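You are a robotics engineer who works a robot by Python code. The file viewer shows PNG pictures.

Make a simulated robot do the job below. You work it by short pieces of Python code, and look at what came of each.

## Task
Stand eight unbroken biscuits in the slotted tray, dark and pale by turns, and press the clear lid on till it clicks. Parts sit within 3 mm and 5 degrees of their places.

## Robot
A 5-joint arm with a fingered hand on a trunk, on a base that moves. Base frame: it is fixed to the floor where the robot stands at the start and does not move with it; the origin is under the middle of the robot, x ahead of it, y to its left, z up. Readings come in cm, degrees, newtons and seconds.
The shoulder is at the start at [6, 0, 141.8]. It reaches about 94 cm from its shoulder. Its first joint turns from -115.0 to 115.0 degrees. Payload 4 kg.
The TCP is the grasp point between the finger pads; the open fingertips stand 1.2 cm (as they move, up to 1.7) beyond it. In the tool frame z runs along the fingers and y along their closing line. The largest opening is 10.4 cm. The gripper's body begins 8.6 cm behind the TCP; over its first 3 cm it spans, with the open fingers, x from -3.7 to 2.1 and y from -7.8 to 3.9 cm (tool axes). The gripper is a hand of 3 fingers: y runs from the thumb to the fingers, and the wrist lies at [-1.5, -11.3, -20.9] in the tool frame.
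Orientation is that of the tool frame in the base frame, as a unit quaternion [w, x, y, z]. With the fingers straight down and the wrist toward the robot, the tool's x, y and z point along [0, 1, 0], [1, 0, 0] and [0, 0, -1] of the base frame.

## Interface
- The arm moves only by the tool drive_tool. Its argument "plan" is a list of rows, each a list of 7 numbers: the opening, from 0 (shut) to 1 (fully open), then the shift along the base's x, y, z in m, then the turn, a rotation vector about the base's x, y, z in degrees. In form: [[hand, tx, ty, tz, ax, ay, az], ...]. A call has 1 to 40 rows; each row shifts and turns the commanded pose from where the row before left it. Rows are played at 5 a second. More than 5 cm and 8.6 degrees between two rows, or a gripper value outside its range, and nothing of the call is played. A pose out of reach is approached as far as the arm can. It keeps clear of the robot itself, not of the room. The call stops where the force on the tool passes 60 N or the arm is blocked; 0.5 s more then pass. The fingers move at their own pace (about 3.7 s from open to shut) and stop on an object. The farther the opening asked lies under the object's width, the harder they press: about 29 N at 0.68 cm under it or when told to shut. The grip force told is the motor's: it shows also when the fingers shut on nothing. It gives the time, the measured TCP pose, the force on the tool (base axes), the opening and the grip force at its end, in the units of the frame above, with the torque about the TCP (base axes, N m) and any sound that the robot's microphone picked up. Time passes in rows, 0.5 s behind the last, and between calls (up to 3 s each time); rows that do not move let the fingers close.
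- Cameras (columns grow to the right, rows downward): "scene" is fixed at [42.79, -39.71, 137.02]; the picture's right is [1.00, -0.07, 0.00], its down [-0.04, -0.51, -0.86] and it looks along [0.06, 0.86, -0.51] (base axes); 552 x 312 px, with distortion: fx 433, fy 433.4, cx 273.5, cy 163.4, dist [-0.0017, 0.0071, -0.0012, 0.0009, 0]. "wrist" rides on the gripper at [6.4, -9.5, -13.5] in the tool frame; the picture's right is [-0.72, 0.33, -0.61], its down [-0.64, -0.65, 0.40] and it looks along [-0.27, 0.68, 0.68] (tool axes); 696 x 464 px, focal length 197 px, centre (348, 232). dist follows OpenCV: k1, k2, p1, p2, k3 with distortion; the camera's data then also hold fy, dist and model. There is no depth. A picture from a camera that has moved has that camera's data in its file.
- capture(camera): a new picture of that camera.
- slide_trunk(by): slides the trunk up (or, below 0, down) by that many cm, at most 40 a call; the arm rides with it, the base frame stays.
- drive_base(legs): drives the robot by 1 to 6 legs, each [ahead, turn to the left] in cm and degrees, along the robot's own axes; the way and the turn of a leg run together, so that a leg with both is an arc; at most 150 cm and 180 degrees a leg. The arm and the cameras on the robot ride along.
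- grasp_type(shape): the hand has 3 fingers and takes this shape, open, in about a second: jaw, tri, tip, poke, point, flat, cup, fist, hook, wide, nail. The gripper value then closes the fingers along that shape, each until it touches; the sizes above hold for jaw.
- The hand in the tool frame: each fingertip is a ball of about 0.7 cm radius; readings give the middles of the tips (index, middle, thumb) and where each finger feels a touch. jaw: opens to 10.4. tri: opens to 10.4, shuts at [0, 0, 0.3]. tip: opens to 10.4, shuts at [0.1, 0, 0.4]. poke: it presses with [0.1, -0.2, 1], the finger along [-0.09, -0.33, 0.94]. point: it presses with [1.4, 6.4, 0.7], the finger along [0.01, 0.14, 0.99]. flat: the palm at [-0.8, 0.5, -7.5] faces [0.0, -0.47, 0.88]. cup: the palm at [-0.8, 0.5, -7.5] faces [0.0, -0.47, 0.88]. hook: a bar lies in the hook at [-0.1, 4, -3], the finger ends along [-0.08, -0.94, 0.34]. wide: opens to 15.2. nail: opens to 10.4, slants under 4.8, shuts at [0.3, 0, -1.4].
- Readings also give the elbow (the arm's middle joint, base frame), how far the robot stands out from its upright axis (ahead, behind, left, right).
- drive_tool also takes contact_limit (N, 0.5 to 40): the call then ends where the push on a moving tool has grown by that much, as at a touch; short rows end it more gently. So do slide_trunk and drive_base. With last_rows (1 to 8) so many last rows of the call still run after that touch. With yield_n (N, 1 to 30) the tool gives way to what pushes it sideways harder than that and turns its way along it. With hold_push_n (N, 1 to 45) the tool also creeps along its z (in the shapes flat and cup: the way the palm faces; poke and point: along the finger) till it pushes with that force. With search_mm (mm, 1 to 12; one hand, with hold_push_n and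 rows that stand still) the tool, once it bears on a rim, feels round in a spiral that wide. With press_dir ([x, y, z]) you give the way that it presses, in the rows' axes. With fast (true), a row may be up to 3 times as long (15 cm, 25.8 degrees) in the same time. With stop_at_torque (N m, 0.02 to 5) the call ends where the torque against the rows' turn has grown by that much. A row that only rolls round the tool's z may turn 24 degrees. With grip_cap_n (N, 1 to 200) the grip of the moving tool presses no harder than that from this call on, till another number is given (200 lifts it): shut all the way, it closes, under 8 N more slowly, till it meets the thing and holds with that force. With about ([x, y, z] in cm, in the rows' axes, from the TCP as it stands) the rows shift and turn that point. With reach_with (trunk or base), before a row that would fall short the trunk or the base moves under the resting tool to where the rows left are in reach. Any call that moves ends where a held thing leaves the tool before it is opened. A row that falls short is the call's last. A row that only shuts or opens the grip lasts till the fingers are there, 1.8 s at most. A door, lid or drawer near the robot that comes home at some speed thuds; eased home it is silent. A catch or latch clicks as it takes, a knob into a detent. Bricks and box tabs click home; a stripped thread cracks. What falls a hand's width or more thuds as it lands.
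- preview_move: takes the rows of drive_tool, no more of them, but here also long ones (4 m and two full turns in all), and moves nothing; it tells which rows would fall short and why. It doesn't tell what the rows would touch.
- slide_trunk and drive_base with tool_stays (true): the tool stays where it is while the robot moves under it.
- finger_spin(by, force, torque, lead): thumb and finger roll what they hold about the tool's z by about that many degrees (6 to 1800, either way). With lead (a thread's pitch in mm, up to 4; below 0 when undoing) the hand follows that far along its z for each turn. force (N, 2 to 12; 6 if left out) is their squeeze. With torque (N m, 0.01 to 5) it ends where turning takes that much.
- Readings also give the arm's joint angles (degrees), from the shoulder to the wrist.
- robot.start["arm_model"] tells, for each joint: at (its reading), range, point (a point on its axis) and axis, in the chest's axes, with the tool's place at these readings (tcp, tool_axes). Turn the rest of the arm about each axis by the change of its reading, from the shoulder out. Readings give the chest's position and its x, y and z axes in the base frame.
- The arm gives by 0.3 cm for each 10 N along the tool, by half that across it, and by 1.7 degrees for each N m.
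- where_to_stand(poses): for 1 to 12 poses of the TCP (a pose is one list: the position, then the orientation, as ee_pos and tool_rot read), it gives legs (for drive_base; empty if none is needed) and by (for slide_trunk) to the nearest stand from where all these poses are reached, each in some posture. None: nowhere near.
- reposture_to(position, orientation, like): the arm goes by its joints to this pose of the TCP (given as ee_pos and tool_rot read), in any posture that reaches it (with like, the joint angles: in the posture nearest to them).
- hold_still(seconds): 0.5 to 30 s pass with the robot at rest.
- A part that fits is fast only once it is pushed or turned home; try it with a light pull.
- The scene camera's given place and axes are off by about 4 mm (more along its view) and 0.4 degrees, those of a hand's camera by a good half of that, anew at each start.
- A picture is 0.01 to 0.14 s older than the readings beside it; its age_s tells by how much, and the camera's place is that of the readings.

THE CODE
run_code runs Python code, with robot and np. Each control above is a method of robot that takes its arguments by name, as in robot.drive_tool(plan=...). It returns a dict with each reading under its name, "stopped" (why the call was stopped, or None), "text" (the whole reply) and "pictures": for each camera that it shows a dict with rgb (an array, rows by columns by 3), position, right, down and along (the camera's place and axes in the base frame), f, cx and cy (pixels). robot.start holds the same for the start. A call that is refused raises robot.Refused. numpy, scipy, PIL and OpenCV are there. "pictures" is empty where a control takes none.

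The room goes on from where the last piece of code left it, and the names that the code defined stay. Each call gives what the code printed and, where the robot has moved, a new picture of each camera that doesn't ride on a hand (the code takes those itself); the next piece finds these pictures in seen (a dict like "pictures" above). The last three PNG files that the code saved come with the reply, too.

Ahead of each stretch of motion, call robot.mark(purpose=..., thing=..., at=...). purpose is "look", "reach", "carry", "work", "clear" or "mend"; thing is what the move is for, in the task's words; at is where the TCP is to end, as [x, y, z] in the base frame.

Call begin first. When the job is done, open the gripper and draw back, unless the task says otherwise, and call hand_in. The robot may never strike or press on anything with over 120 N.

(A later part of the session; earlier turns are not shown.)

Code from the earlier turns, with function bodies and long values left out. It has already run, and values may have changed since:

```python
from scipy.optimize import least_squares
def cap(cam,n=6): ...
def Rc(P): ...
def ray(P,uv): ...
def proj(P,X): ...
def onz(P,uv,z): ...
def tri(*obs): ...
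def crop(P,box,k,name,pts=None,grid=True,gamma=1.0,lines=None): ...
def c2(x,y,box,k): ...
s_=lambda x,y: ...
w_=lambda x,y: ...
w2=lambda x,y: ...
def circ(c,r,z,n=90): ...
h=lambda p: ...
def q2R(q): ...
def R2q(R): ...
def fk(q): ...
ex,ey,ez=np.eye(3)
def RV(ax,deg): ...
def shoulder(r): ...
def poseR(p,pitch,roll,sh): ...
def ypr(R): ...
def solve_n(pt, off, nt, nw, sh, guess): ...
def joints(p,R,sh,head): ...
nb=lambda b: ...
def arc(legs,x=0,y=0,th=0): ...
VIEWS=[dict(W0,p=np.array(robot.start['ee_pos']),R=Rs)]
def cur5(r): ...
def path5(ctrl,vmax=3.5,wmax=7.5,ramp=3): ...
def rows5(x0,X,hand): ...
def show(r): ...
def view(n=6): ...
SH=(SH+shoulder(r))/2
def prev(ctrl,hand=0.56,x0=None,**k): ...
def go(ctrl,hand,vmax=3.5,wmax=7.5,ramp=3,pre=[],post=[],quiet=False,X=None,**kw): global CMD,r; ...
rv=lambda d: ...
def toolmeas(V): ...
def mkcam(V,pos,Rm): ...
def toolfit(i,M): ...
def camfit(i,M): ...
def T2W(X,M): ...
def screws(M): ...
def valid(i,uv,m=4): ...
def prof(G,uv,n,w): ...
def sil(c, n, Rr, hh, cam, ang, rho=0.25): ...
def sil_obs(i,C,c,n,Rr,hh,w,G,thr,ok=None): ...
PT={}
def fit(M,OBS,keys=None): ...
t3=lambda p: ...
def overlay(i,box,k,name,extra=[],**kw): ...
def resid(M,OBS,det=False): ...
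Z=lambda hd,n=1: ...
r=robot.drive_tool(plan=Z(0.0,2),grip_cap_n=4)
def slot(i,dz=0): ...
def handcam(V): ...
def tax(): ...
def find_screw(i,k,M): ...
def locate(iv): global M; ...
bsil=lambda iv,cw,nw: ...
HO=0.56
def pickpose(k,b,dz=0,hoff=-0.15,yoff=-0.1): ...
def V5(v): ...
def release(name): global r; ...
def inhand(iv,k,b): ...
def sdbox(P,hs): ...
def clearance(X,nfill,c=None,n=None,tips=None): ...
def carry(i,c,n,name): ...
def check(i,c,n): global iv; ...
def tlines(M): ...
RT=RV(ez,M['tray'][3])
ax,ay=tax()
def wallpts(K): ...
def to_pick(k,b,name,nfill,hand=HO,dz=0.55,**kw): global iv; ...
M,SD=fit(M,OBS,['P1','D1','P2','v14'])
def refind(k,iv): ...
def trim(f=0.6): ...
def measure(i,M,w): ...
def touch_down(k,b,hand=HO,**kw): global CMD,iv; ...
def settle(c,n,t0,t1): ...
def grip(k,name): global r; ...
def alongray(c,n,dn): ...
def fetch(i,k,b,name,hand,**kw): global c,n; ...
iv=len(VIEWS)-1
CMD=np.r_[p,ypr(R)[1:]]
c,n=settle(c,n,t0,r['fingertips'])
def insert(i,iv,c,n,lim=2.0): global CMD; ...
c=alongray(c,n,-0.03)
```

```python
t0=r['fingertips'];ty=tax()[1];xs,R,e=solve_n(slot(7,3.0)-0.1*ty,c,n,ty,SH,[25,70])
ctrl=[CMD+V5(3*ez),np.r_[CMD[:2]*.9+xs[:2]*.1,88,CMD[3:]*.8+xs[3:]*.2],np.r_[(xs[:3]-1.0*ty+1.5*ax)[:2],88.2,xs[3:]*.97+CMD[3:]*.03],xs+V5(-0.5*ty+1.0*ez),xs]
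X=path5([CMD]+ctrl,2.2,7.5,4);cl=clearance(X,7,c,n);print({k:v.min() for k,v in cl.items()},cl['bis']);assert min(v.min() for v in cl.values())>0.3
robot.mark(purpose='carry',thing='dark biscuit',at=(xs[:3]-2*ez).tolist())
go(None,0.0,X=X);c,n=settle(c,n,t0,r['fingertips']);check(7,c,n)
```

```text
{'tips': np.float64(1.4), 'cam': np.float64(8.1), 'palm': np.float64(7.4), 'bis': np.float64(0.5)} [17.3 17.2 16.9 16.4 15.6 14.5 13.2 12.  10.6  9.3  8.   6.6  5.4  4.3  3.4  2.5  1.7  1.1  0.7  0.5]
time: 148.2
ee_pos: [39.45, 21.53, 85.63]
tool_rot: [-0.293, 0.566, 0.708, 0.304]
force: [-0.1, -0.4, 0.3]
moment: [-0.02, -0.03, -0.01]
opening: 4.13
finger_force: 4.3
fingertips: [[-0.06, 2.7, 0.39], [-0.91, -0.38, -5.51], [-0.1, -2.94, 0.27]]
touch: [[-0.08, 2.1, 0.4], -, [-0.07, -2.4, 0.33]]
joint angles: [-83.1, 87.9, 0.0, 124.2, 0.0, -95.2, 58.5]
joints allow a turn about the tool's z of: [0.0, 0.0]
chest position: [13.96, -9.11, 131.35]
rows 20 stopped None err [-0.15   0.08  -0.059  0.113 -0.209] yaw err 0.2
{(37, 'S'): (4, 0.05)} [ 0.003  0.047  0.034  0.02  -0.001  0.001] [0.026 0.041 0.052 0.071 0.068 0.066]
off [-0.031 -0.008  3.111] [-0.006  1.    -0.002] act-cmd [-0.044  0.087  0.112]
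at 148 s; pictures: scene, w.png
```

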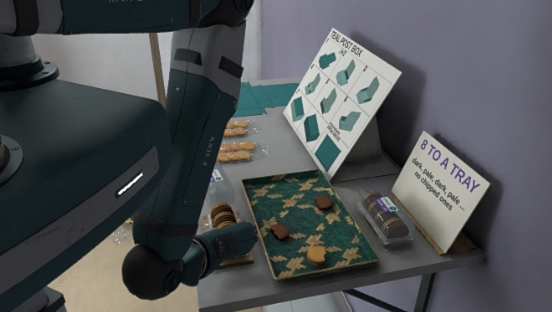

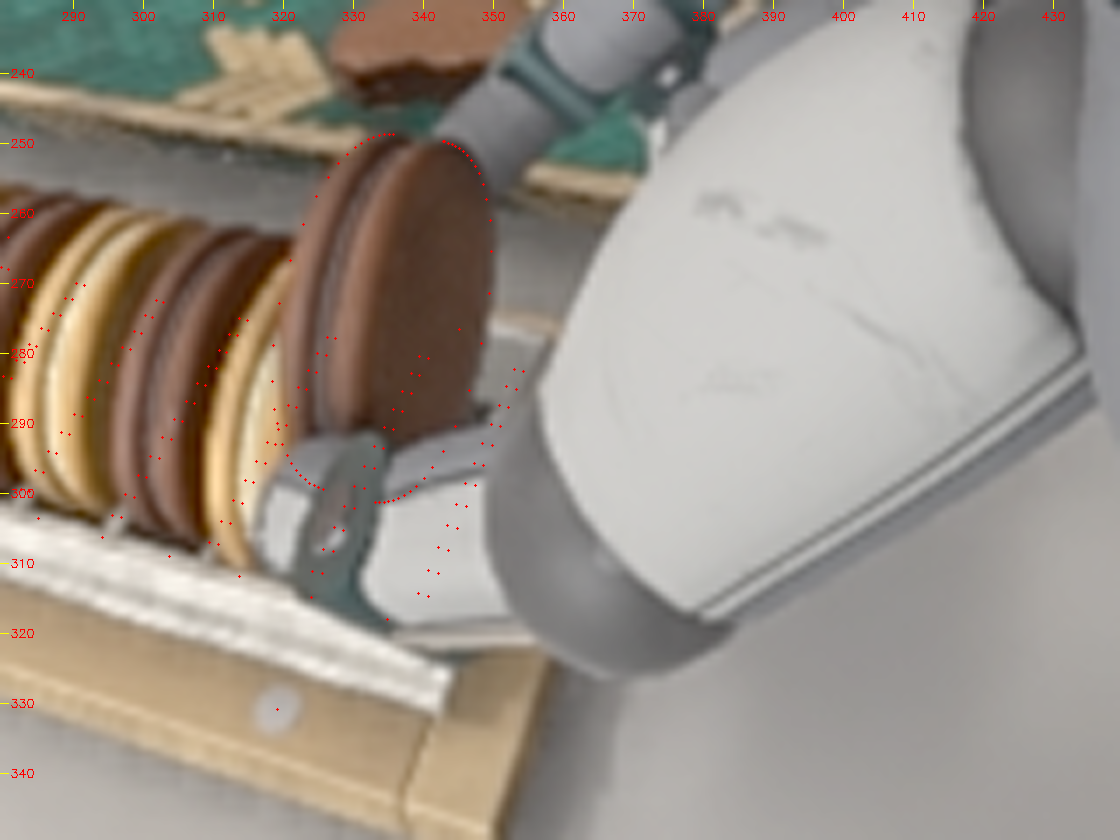

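```python
insert(7,iv,c,n);check(7,c,n)
def enh(P,box,k,name,lo,hi,**kw):
    Q=dict(P);Q['rgb']=np.clip((P['rgb'].astype(float)-lo)*255/(hi-lo),0,255).astype(np.uint8);crop(Q,box,k,name,**kw)
enh(VIEWS[2],(185,0,285,135),8,'w0.png',90,200)
enh(VIEWS[7],(205,240,335,335),9,'w1.png',70,180)
```

```text
zend 0.8066543329333083 [ 0.012  0.028 -2.09   0.194  0.294]
time: 151.3
ee_pos: [39.57, 21.65, 83.54]
tool_rot: [-0.295, 0.568, 0.706, 0.303]
force: [0.1, -0.3, 0.8]
moment: [0.0, 0.0, 0.0]
opening: 4.13
finger_force: 3.9
fingertips: [[-0.06, 2.7, 0.39], [-0.91, -0.38, -5.51], [-0.1, -2.94, 0.27]]
touch: [[-0.08, 2.19, 0.4], -, [-0.05, -2.42, 0.35]]
joint angles: [-83.0, 91.3, 0.0, 120.2, 0.0, -94.3, 58.9]
joints allow a turn about the tool's z of: [0.0, 0.0]
chest position: [13.97, -9.11, 131.35]
rows 11 stopped None err [-0.018  0.111  0.045  0.101 -0.047] yaw err 0.09
{(38, 'S'): (2, 0.14)} [ 0.061  0.022  0.046  0.02  -0.01  -0.017] [0.035 0.054 0.055 0.072 0.071 0.072]
off [0.144 0.051 0.833] [-0.002  1.    -0.002] act-cmd [0.133 0.086 0.027]
at 151 s; pictures: scene, w.png, w0.png, w1.png
```

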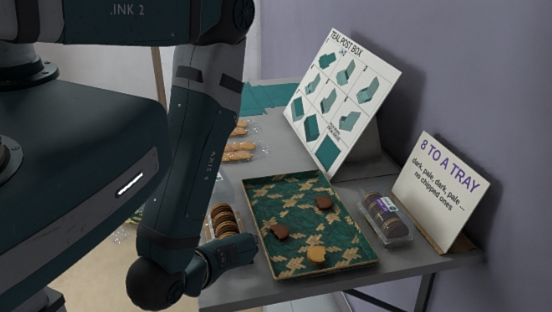

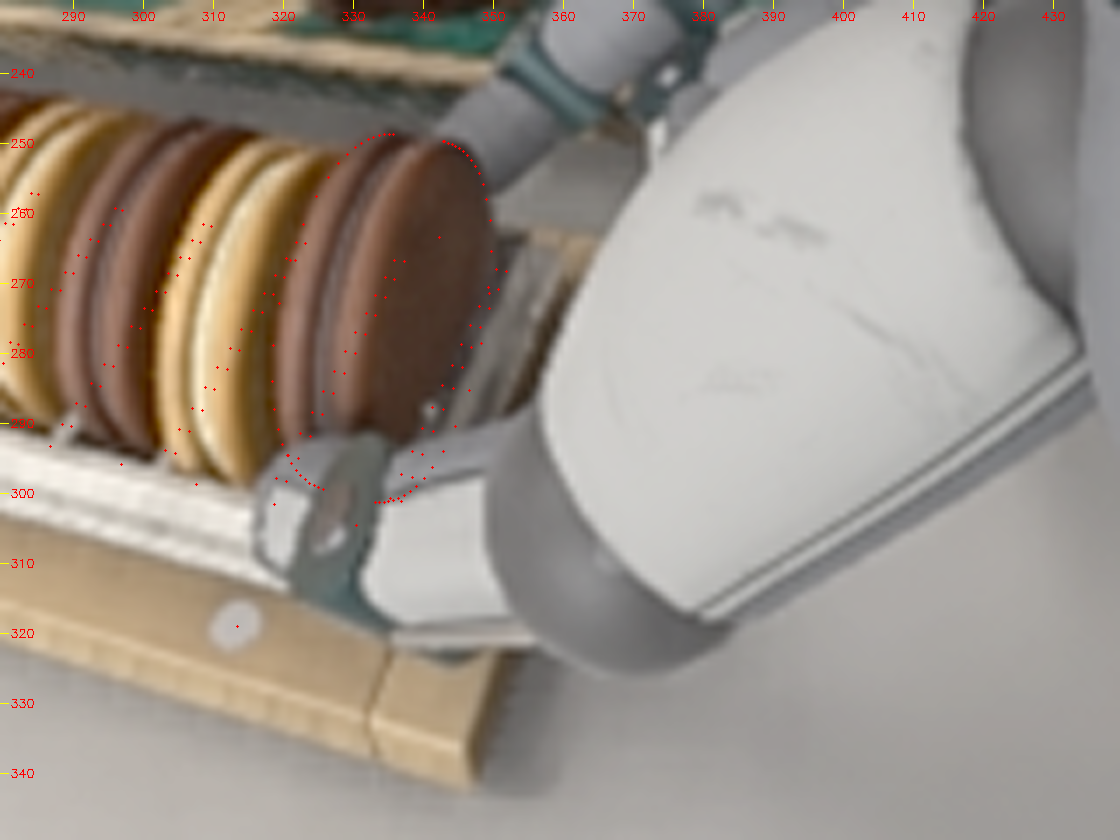

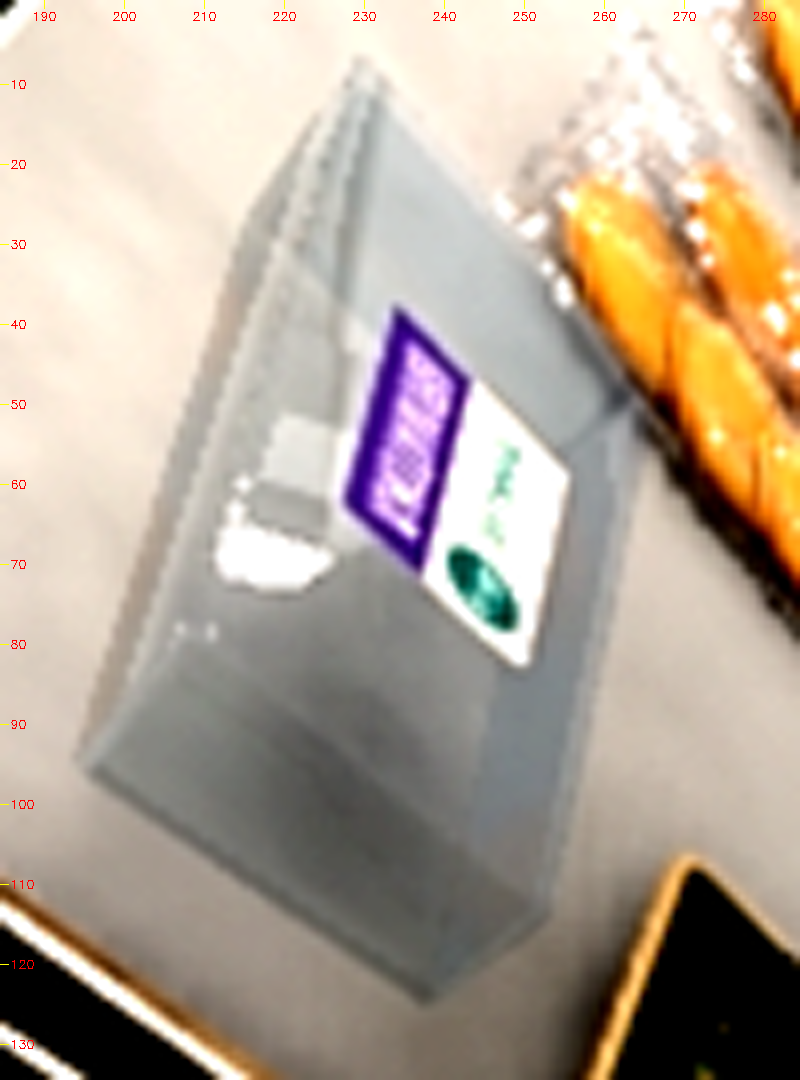

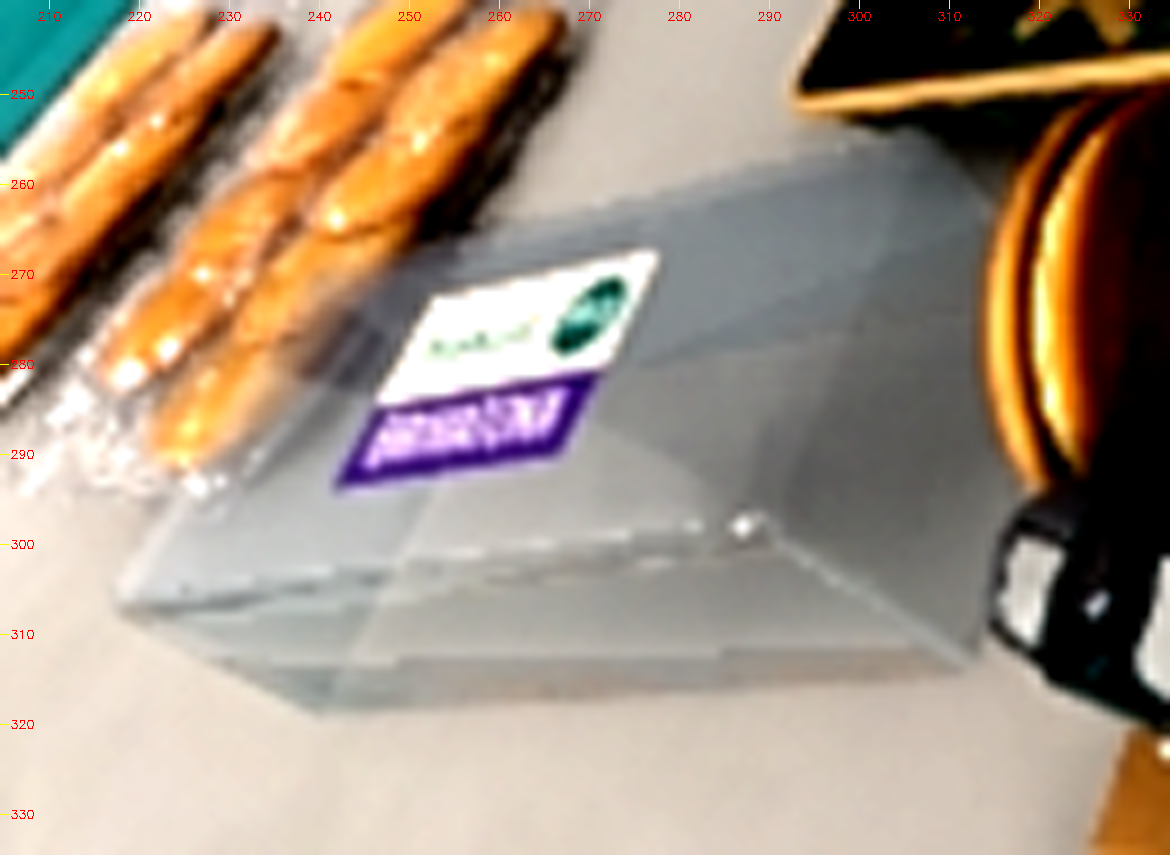

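```python
release('dark biscuit');assert r['opening']>5.5;trim()
a2=lambda x,y:c2(x,y,(185,0),8);a7=lambda x,y:c2(x,y,(205,240),9);a3=lambda x,y:c2(x,y,(85,25),5);aS=lambda x,y:c2(x,y,(185,155),9)
LO=[(2,(-1,-1,0),a2(74,765)),(2,(1,-1,0),a2(428,1008)),(2,(1,-1,1),a2(553,917)),(2,(-1,1,1),a2(362,52)),(2,(-1,1,0),a2(243,222)),
(7,(-1,-1,0),a7(975,668)),(7,(-1,1,0),a7(322,718)),(7,(-1,1,1),a7(110,607)),(7,(1,-1,1),a7(915,130)),(3,(-1,-1,0),a3(762,107)),(3,(1,-1,0),a3(993,336)),('S',(-1,-1,0),aS(232,484)),('S',(1,-1,0),aS(451,432)),('S',(-1,1,1),aS(88,92)),(10,(1,-1,0),t3((768,165)))]
CC={i:camfit(i,M) for i in (2,3,4,7,10,'S')}
def lidpt(x,s): return np.r_[x[:2],x[3]]+RV(ez,x[2])@(np.array(s)*x[4:7])
s=least_squares(lambda x:np.concatenate([proj(CC[i],lidpt(x,sg))-u for i,sg,u in LO]),[35.1,45.5,17.5,80.1,2.9,6.7,3.9]);LID=s.x;print(LID,s.fun.round(1))
LAB=np.array([tri((CC[2],a2(*p)),(CC[7],a7(*q)))[0] for p,q in(((396,303),(332,493)),((570,470),(432,297)),((527,670),(660,250)),((342,498),(562,455)))])
print((LAB-np.r_[LID[:2],LID[3]])@RV(ez,LID[2]))
def boxpts(x,n=15):
    o=[]
    for z in(0,1):
        cs=[(-1,-1,z),(1,-1,z),(1,1,z),(-1,1,z)]
        for j in range(4):o.append(np.linspace(lidpt(x,cs[j]),lidpt(x,cs[(j+1)%4]),n))
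    for cc in cs:o.append(np.linspace(lidpt(x,cc),lidpt(x,cc[:2]+(0,)),6))
    return np.vstack(o)
enh(VIEWS[2],(185,0,285,135),8,'w0.png',90,200,pts=proj(CC[2],boxpts(LID)))
enh(VIEWS[7],(205,240,335,335),9,'w1.png',70,180,pts=proj(CC[7],boxpts(LID)))
# tray outer rim and flange
TW=lambda X:RT.T@(X-M['tray'][:3])
print('rim outer -x-y',TW(onz(CC[3],a3(299,765),M['tray'][2])),TW(onz(CC[3],a3(752,962),M['tray'][2])),TW(onz(CC[3],a3(695,129),M['tray'][2])),TW(onz(CC[3],a3(955,402),M['tray'][2])))
print('flange',TW(tri((CC[3],a3(238,779)),(CC[2],c2(188,765,(70,85),6)),(CC[4],t3((231,435))),(camfit(1,M),c2(293,430,(20,0),5)))[0]))
```

```text
time: 152.3
ee_pos: [39.57, 21.65, 83.55]
tool_rot: [-0.295, 0.568, 0.706, 0.303]
force: [0.5, 0.2, -0.2]
mean force: [0.07, 0.07, 0.1]
moment: [-0.01, 0.02, 0.02]
opening: 5.73
finger_force: 0.0
fingertips: [[-0.02, 3.56, 0.35], [-0.94, -0.35, -4.81], [-0.04, -3.66, 0.25]]
joint angles: [-83.0, 91.2, 0.0, 120.2, 0.0, -94.3, 58.8]
joints allow a turn about the tool's z of: [0.0, 0.0]
chest position: [13.97, -9.12, 131.35]
[35.416 45.598 18.172 79.971  2.884  6.591  3.992] [ 0.3  0.1  0.4 -0.2 -0.1 -0.7 -0.7  0.5  0.3 -0.6 -0.3  0.2  0.3 -0.2 -0.2 -0.   0.3 -0.6  0.1  0.  -0.1  0.1 -0.4 -0.   0.1 -0.  -0.1 -0.2 -0.5
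  0.3]
[[-1.461  2.674  3.888]
 [ 1.658  2.573  4.104]
 [ 1.697 -2.234  3.962]
 [-1.504 -2.173  3.972]]
rim outer -x-y [-2.644 -6.627  0.   ] [ 2.715 -6.555  0.   ] [-2.644  6.554  0.   ] [2.679 6.588 0.   ]
flange [-3.57  -7.978  0.746]
at 152 s; pictures: scene, w0.png, w1.png
```

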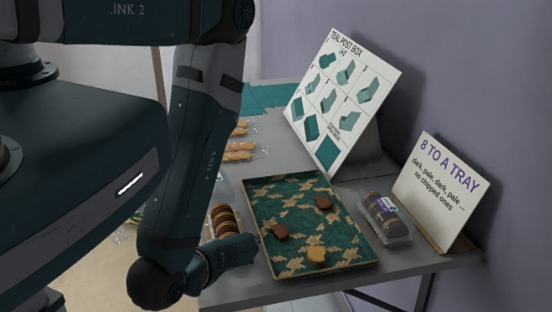

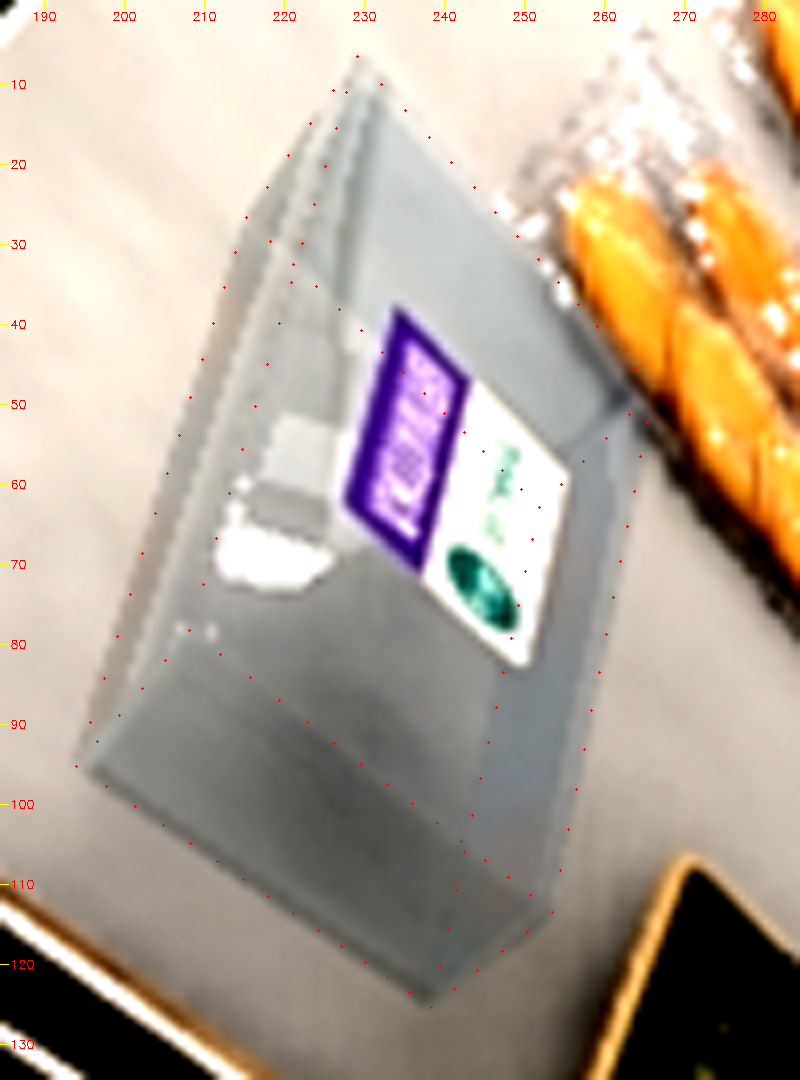

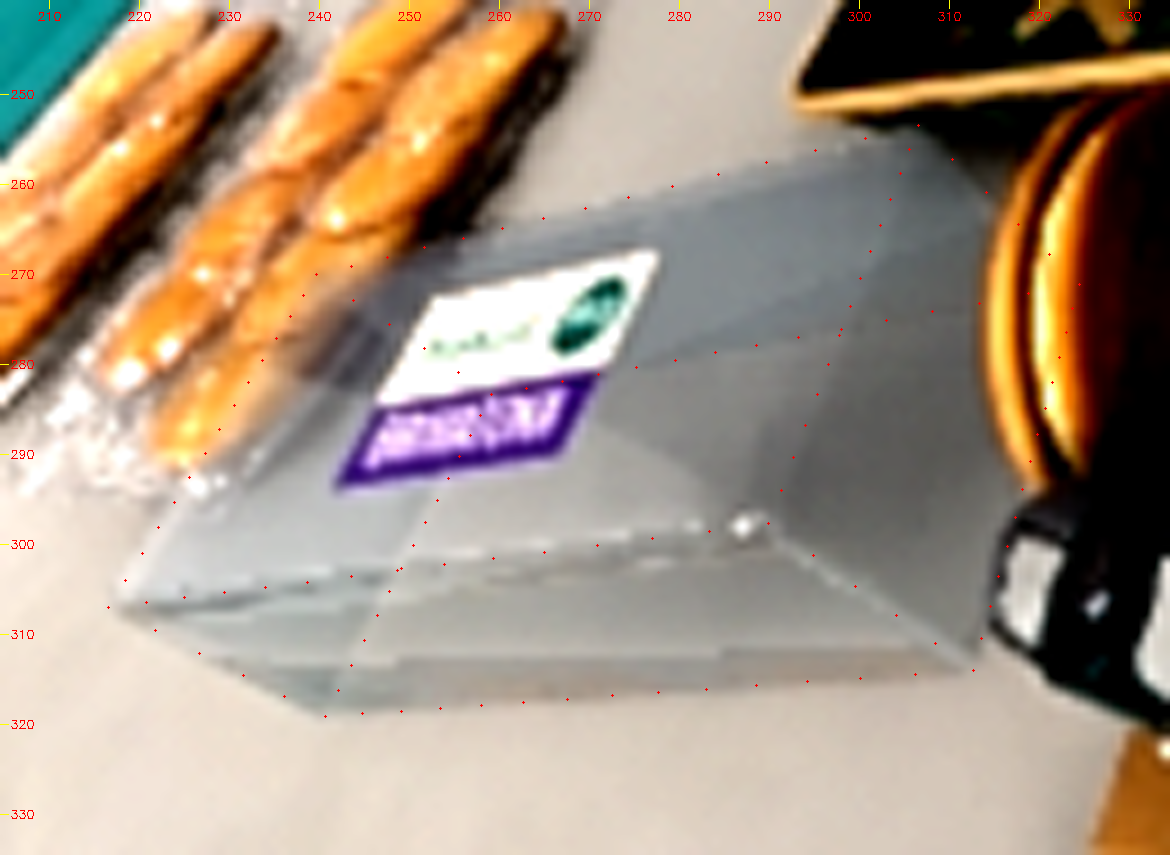

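```python
LID[:2]+=(RV(ez,LID[2])@[0.04,0.19,0])[:2];LID[5]=6.78;LID[3]=80.0
def lidR(yaw,g):
    y=RV(ez,yaw)@ex;z=RV(ez,yaw)@np.array([0,np.sin(np.radians(g)),-np.cos(np.radians(g))]);return np.array([np.cross(y,z),y,z]).T
def gam(p,yaw,sh):
    def f(g):
        y=ypr(lidR(yaw,g[0]));return [y[0]-ypr(poseR(p,y[1],y[2],sh))[0]]
    return least_squares(f,[25.]).x[0]
HD=np.array(r['chest axes'][0]);SH=shoulder(r);print(SH,HD)
pl=np.r_[LID[:2],82.7];pt_=np.r_[M['tray'][:2],84.4]
for s_ in (6,8,10,12,14,16,18,20,22,25):
    sh=SH-s_*HD;print(s_,round(gam(pl,LID[2],sh),1),round(gam(pt_,M['tray'][3],sh),1))
```

```text
[ 19.174 -12.106 131.35 ] [ 0.868 -0.496  0.   ]
6 53.3 41.8
8 48.5 37.6
10 44.5 34.0
12 40.9 30.8
14 37.7 28.0
16 34.8 25.4
18 32.2 23.1
20 29.8 20.9
22 27.5 19.0
25 24.5 16.3
at 152 s; pictures: none, as the robot has not moved
```

```python
G=29.8;yl=ypr(lidR(LID[2],G));print(yl)
xh=np.r_[LID[:2]+20*HD[:2],90.0,yl[1:]];ty=tax()[1]
ctrl=[CMD+V5(-0.5*ty+3*ez),CMD+V5(-0.3*ty+1.0*ax+6*ez),xh]
X=path5([CMD]+ctrl,2.5,7.5,4);cl=clearance(X,8);print({k:v.min() for k,v in cl.items()},cl['tips']);assert min(v[2:].min() for v in cl.values())>0.3
Xt=np.vstack([X,path5([xh,xh-V5(7.5*ez)],5,8,1),path5([xh-V5(7.5*ez),np.r_[pt_+12.6*HD+7*ez,yl[1:]]],5,8,1),path5([np.r_[pt_+12.6*HD+7*ez,yl[1:]],np.r_[pt_+12.6*HD,yl[1:]]],5,8,1)])
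t=robot.preview_move(plan=rows5(CMD,Xt,HO))['text'];print(t);assert t.startswith('every')
robot.mark(purpose='reach',thing='clear lid',at=[float(LID[0]),float(LID[1]),82.7])
go(None,HO,X=X)
r=robot.grasp_type(shape='jaw');show(r)
W=view();iv=len(VIEWS)-1;W['dmin']=9;crop(W,(0,0,696,464),2,'w.png',pts=proj(camfit(iv,M),boxpts(LID)))
S4=cap('scene');crop(S4,(180,150,280,280),7,'s.png',gamma=.7)
```

```text
[51.575 43.869 43.579]
{'tips': np.float64(0.5), 'cam': np.float64(15.5), 'palm': np.float64(5.4)} [ 0.5  1.   2.1  2.9  3.1  3.6  4.4  5.6  6.9  8.4  9.6 10.4 10.8]
every row is in reach
fingertips at the last pose, as now bent (base frame): [[52.8, 22.1, 84.0], [49.5, 18.1, 88.1], [45.6, 20.8, 84.1]]
time: 155.4
ee_pos: [52.69, 35.73, 90.05]
tool_rot: [-0.207, 0.566, 0.784, 0.151]
force: [0.1, -0.2, -0.3]
moment: [-0.01, -0.01, -0.02]
opening: 5.87
finger_force: 0.1
fingertips: [[-0.02, 3.56, 0.35], [-0.88, -0.43, -4.67], [-0.04, -3.66, 0.25]]
joint angles: [-81.4, 66.3, 0.0, 103.8, 0.0, -36.1, 43.4]
joints allow a turn about the tool's z of: [0.0, 0.0]
chest position: [13.97, -9.11, 131.35]
rows 13 stopped None err [-0.069 -0.137  0.05  -0.052 -0.244] yaw err -0.01
time: 156.3
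ee_pos: [52.71, 35.72, 90.04]
tool_rot: [-0.207, 0.566, 0.784, 0.151]
force: [0.2, 0.4, 0.4]
moment: [0.0, 0.01, -0.02]
opening: 9.38
finger_force: 0.0
fingertips: [[0.47, 5.79, 0.17], [-1.15, 5.08, 0.53], [-0.04, -5.9, 0.21]]
joint angles: [-81.4, 66.3, 0.0, 103.8, 0.0, -36.2, 43.4]
chest position: [13.97, -9.11, 131.35]
at 158 s; pictures: scene, w.png, s.png
```

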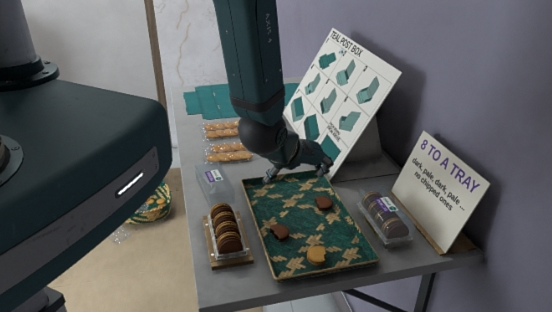

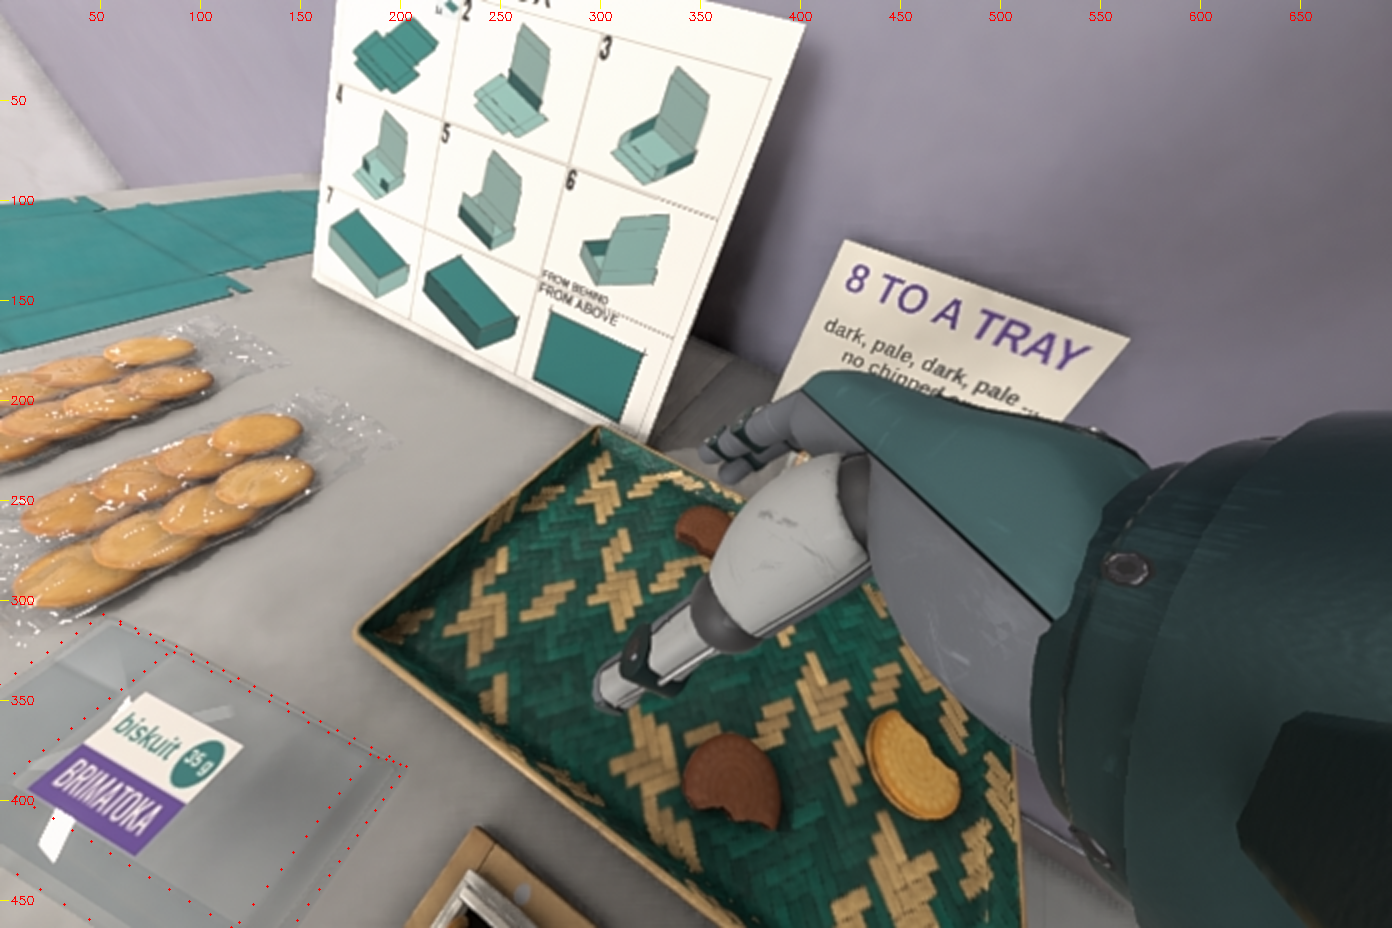

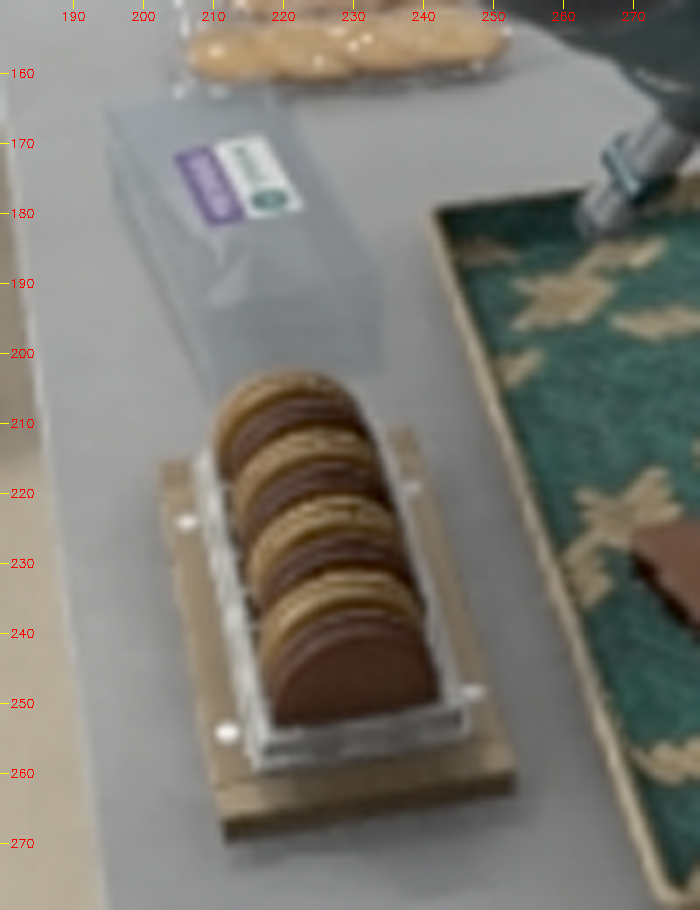

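```python
robot.mark(purpose='reach',thing='clear lid',at=[float(LID[0]),float(LID[1]),90.0])
r=robot.drive_base(legs=[[-20,0]]);print(r['text']);SH=shoulder(r);CMD=cur5(r)
W=view();iv=len(VIEWS)-1;W['dmin']=9;overlay(iv,(150,150,650,464),3,'w.png',extra=[boxpts(LID)])
print(gam(pl,LID[2],SH))
```

```text
time: 159.7
ee_pos: [36.05, 45.08, 89.86]
tool_rot: [-0.207, 0.567, 0.783, 0.15]
force: [0.1, -0.7, 0.4]
moment: [0.03, 0.02, 0.01]
opening: 9.74
finger_force: 0.0
shape: jaw
fingertips: [[0.6, 5.93, 0.26], [-1.03, 5.9, 0.45], [0.03, -5.98, 0.18]]
joint angles: [-81.3, 66.3, 0.0, 103.8, 0.0, -36.2, 43.4]
elbow: [22.63, 23.12, 141.65]
trunk travel left (down, up): [-82.7, 16.3]
robot x, y, heading: [-2.98, 0.27, -29.9]
stands out: [28.6, 28.6, 64.1, 32.6]
chest position: [-2.68, 0.53, 131.52]
chest axes: [[0.8665, -0.4991, -0.0016], [0.4991, 0.8665, -0.0002], [0.0015, -0.0006, 1.0]]
30.643248243819748
at 160 s; pictures: scene, w.png
```

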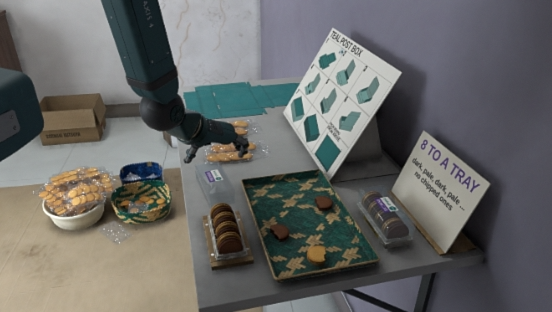

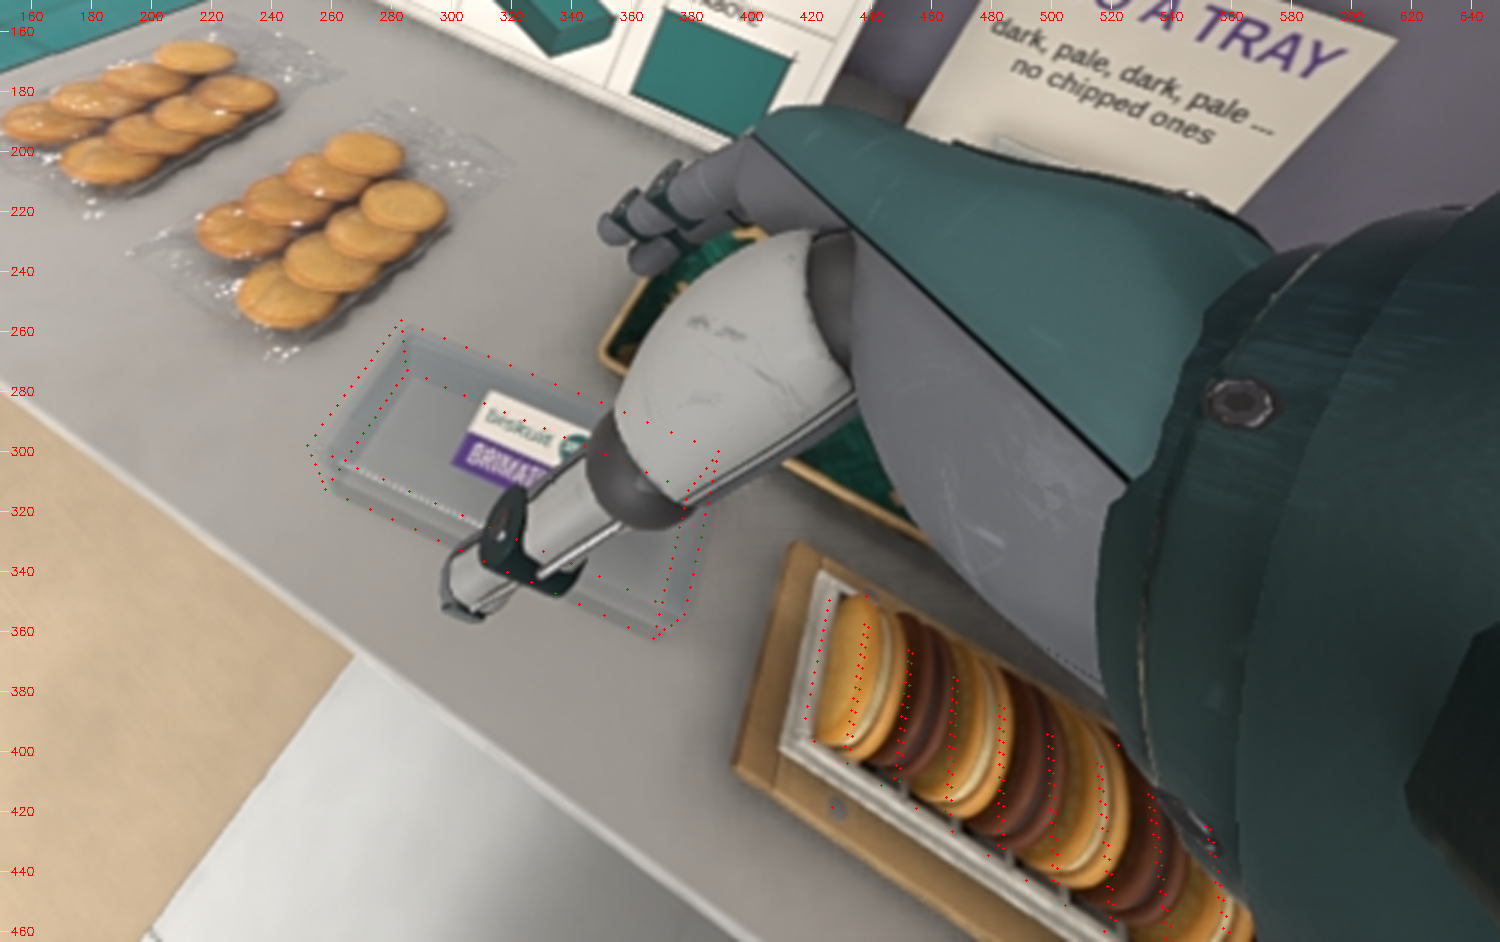

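```python
print(iv)
enh(VIEWS[40],(240,245,450,430),6,'w0.png',80,180)
enh(VIEWS[39],(0,295,280,464),5,'w1.png',80,200)
```

```text
40
at 160 s; pictures: w0.png, w1.png
```

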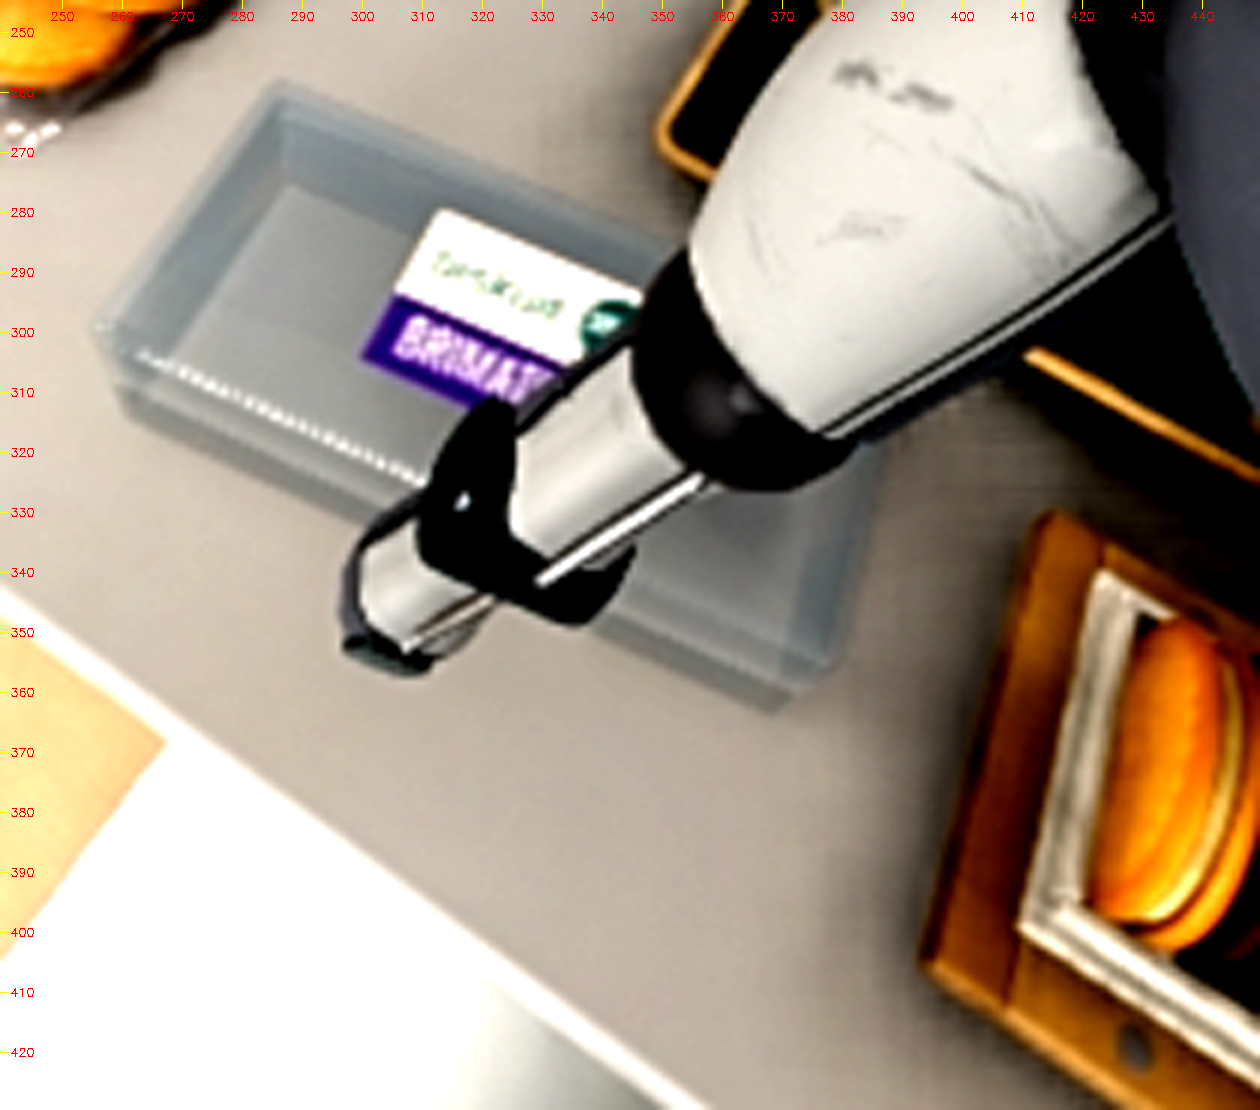

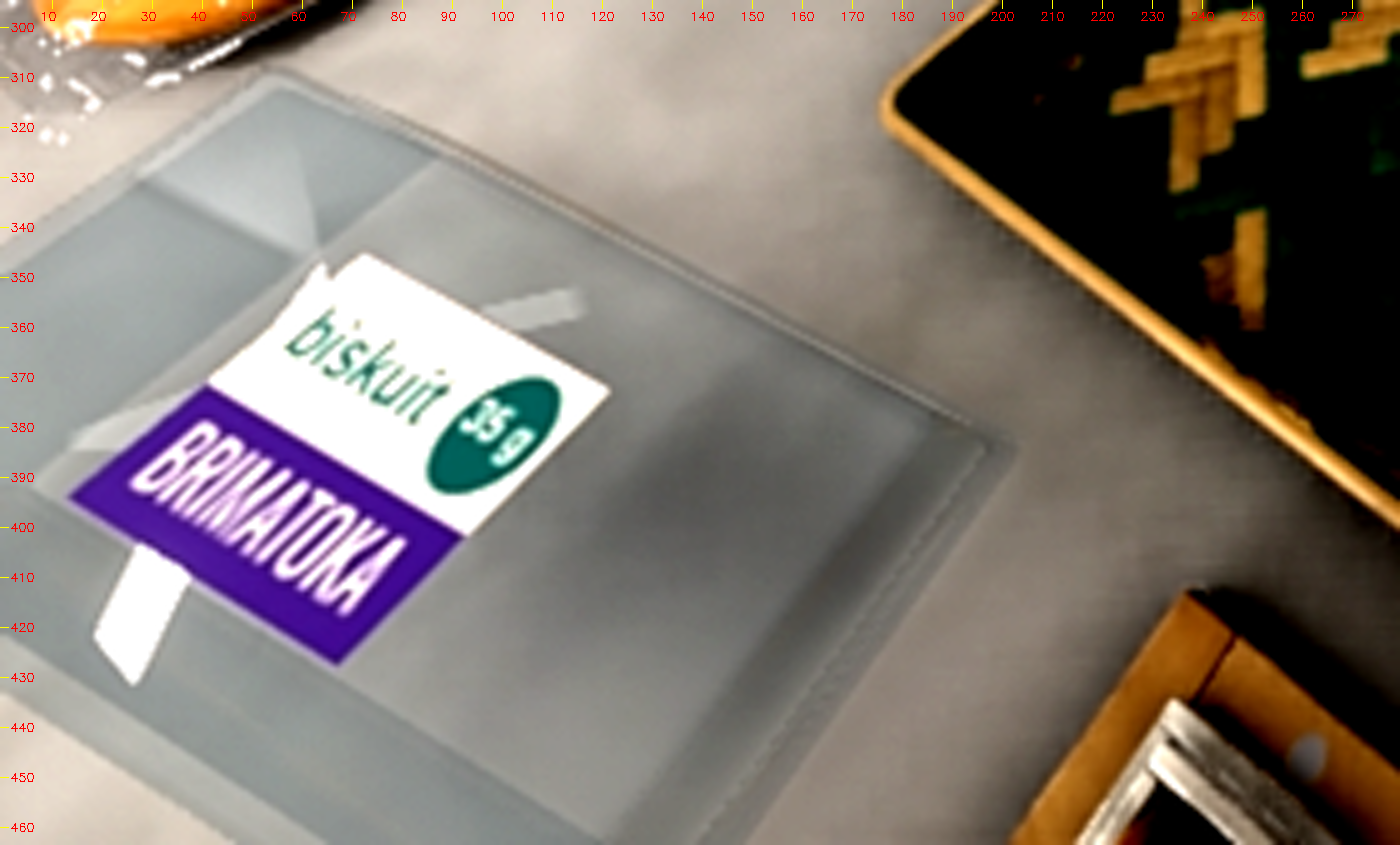

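```python
a40=lambda x,y:c2(x,y,(240,245),6);a39=lambda x,y:c2(x,y,(0,295),5)
LO2=LO+[(40,(-1,1,0),a40(122,414)),(40,(-1,-1,0),a40(774,716)),(40,(1,1,1),a40(280,72)),(40,(-1,1,1),a40(88,328)),(40,(-1,-1,1),a40(836,668)),(39,(1,1,1),a39(275,60)),(39,(1,-1,1),a39(1024,446))]
LB=[(2,(-1,1),a2(396,303)),(2,(1,1),a2(570,470)),(2,(1,-1),a2(527,670)),(2,(-1,-1),a2(342,498)),(7,(-1,1),a7(332,493)),(7,(1,1),a7(432,297)),(7,(1,-1),a7(660,250)),(7,(-1,-1),a7(562,455)),
(39,(-1,1),a39(67,497)),(39,(1,1),a39(364,253)),(39,(1,-1),a39(611,390)),(39,(-1,-1),a39(338,667)),(40,(-1,1),a40(358,357)),(40,(1,1),a40(443,208))]
PT[39]=[('S',3,a39(1308,757)),('P','sgA',h((806,24))),('P','sgB',h((1131,339)))];PT[40]=[('S',1,a40(1135,1049)),('P','sgB',c2(1398,40,(150,150),3))]
def labpt(x,s): return lidpt(x,(0,0,1))+RV(ez,x[2])@np.array([x[7]+s[0]*x[9],x[8]+s[1]*x[10],0])
def f(x):
    Mm={**M,'v39':x[12:18],'v40':x[18:24]};C={**CC,39:camfit(39,Mm),40:camfit(40,Mm)}
    top=lambda s:(s[0]*(1-s[2]*x[11]/x[4]),s[1]*(1-s[2]*x[11]/x[5]),s[2]*(1-x[11]/x[6]))
    return np.concatenate([(proj(C[i],lidpt(x,top(sg)))-u)/.5 for i,sg,u in LO2]+[(proj(C[i],labpt(x,sg))-u)/.4 for i,sg,u in LB]+[resid(Mm,{39:[],40:[]})[12:]])
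s=least_squares(f,np.r_[LID,0,0,1.6,2.4,0.05,np.zeros(12)],loss='soft_l1');LX=s.x[:12];M['v39']=s.x[12:18];M['v40']=s.x[18:24];print(s.x,s.fun.round(1),np.sqrt(np.diag(np.linalg.inv(s.jac.T@s.jac)))[:12])
LID=LX[:7].copy();pl=np.r_[LID[:2],82.6];print(gam(pl,LID[2],SH),toolfit(40,M)[0],ypr(toolfit(40,M)[1]),ypr(poseR(toolfit(40,M)[0],*ypr(toolfit(40,M)[1])[1:],SH)))
```

```text
[35.435 45.592 17.748 80.036  2.892  6.675  4.007  0.012  0.046  1.566  2.389 -0.008 -0.051  0.067 -0.059 -0.045  0.038 -0.038 -0.018  0.071 -0.053
  0.015 -0.089 -0.031] [ -0.    0.1   0.6   0.3   0.   -0.7   0.3  -0.1   2.2  -1.9  -0.4   0.6  -0.5  -1.5  -1.9  -1.3   1.2  -2.2  -0.2  -0.6  -0.1   0.8  -1.   -0.1
   0.3   0.1  -0.1  -1.6  -1.3   0.8   1.3   0.2  -0.1  -0.1  -0.2   0.5   0.8  -0.2   0.8   0.5  -0.2   1.8 -37.1 -11.6  -0.1  -0.2  -1.4   2.
  -1.3  -0.7  -0.6   1.6  -0.6  -1.1   1.5   0.7  -1.    0.4  -0.8  -0.2  -0.7  -0.    1.5   0.1   0.3  -0.2   0.4  -0.2  -0.4  -0.   -1.2   0.4
  -0.9   1.2  -1.1  -0.6   0.5  -0.5   0.5  -0.3   0.6  -1.2  -0.9   0.1  -0.3   1.3  -1.    0.2  -1.3  -0.4   2.8   0.4  -1.2   0.4] [0.016 0.049 0.112 0.046 0.018 0.03  0.046 0.02  0.039 0.01  0.017 0.023]
30.981326010072106 [35.982 45.222 89.843] [51.431 43.926 43.394] [51.474 43.926 43.394]
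at 160 s; pictures: none, as the robot has not moved
```

```python
LO2[-1]=(39,(1,-1,0),a39(1024,446))
s=least_squares(f,s.x,loss='soft_l1');LX=s.x[:12];M['v39']=s.x[12:18];M['v40']=s.x[18:24];print(LX,abs(s.fun).max())
LID=LX[:7].copy();pl=np.r_[LID[:2],82.7];G=gam(pl,LID[2],SH);yl=ypr(lidR(LID[2],G));print(G)
p,R=toolfit(40,M);CMD=np.r_[p,ypr(R)[1:]];xg=np.r_[pl,yl[1:]]
robot.mark(purpose='reach',thing='clear lid',at=pl.tolist())
go([xg+V5(4*ez),xg],0.72,vmax=1.3,ramp=3)
W=view();iv=len(VIEWS)-1;W['dmin']=9
labpts=lambda x:np.array([labpt(x,s_) for s_ in((-1,1),(1,1),(1,-1),(-1,-1))])
C=camfit(iv,M);enh(W,(230,190,520,440),5,'w0.png',60,200,pts=proj(C,np.vstack([boxpts(LX),labpts(LX),screws(M)])))
r=robot.drive_tool(plan=Z(0.0,2),grip_cap_n=10);show(r)
W=view();iv=len(VIEWS)-1;W['dmin']=9
enh(W,(230,190,520,440),5,'w1.png',60,200,pts=proj(C,np.vstack([boxpts(LX),labpts(LX),screws(M)])))
```

```text
[35.432 45.612 17.779 80.012  2.898  6.668  4.038  0.006  0.019  1.565  2.392 -0.001] 2.328689865760225
30.960433856274282
time: 162.5
ee_pos: [35.24, 45.6, 82.77]
tool_rot: [-0.215, 0.568, 0.778, 0.158]
force: [0.0, 0.1, 1.1]
moment: [0.02, 0.02, 0.02]
opening: 7.64
finger_force: 0.1
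fingertips: [[0.61, 4.44, 0.42], [-1.07, 4.51, 0.43], [-0.01, -4.44, 0.24]]
joint angles: [-82.0, 78.1, 0.0, 94.9, 0.0, -40.0, 44.8]
joints allow a turn about the tool's z of: [0.0, 0.0]
chest position: [-2.97, 0.49, 131.35]
rows 8 stopped None err [-0.192 -0.012  0.07  -0.078 -0.068] yaw err -0.12
time: 164.3
ee_pos: [35.25, 45.6, 82.77]
tool_rot: [-0.214, 0.567, 0.779, 0.158]
force: [-0.6, 0.3, -0.1]
mean force: [0.16, 0.05, 0.02]
moment: [-0.03, 0.0, 0.01]
opening: 5.39
finger_force: 10.0
fingertips: [[0.53, 3.28, 0.38], [-1.06, 3.34, 0.41], [0.01, -3.68, 0.26]]
touch: [[0.58, 2.78, 0.36], [-1.09, 2.91, 0.4], [-0.01, -3.17, 0.3]]
joint angles: [-81.9, 78.1, 0.0, 95.0, 0.0, -39.9, 44.8]
joints allow a turn about the tool's z of: [0.0, 0.0]
chest position: [-2.97, 0.5, 131.34]
at 164 s; pictures: scene, w0.png, w1.png
```

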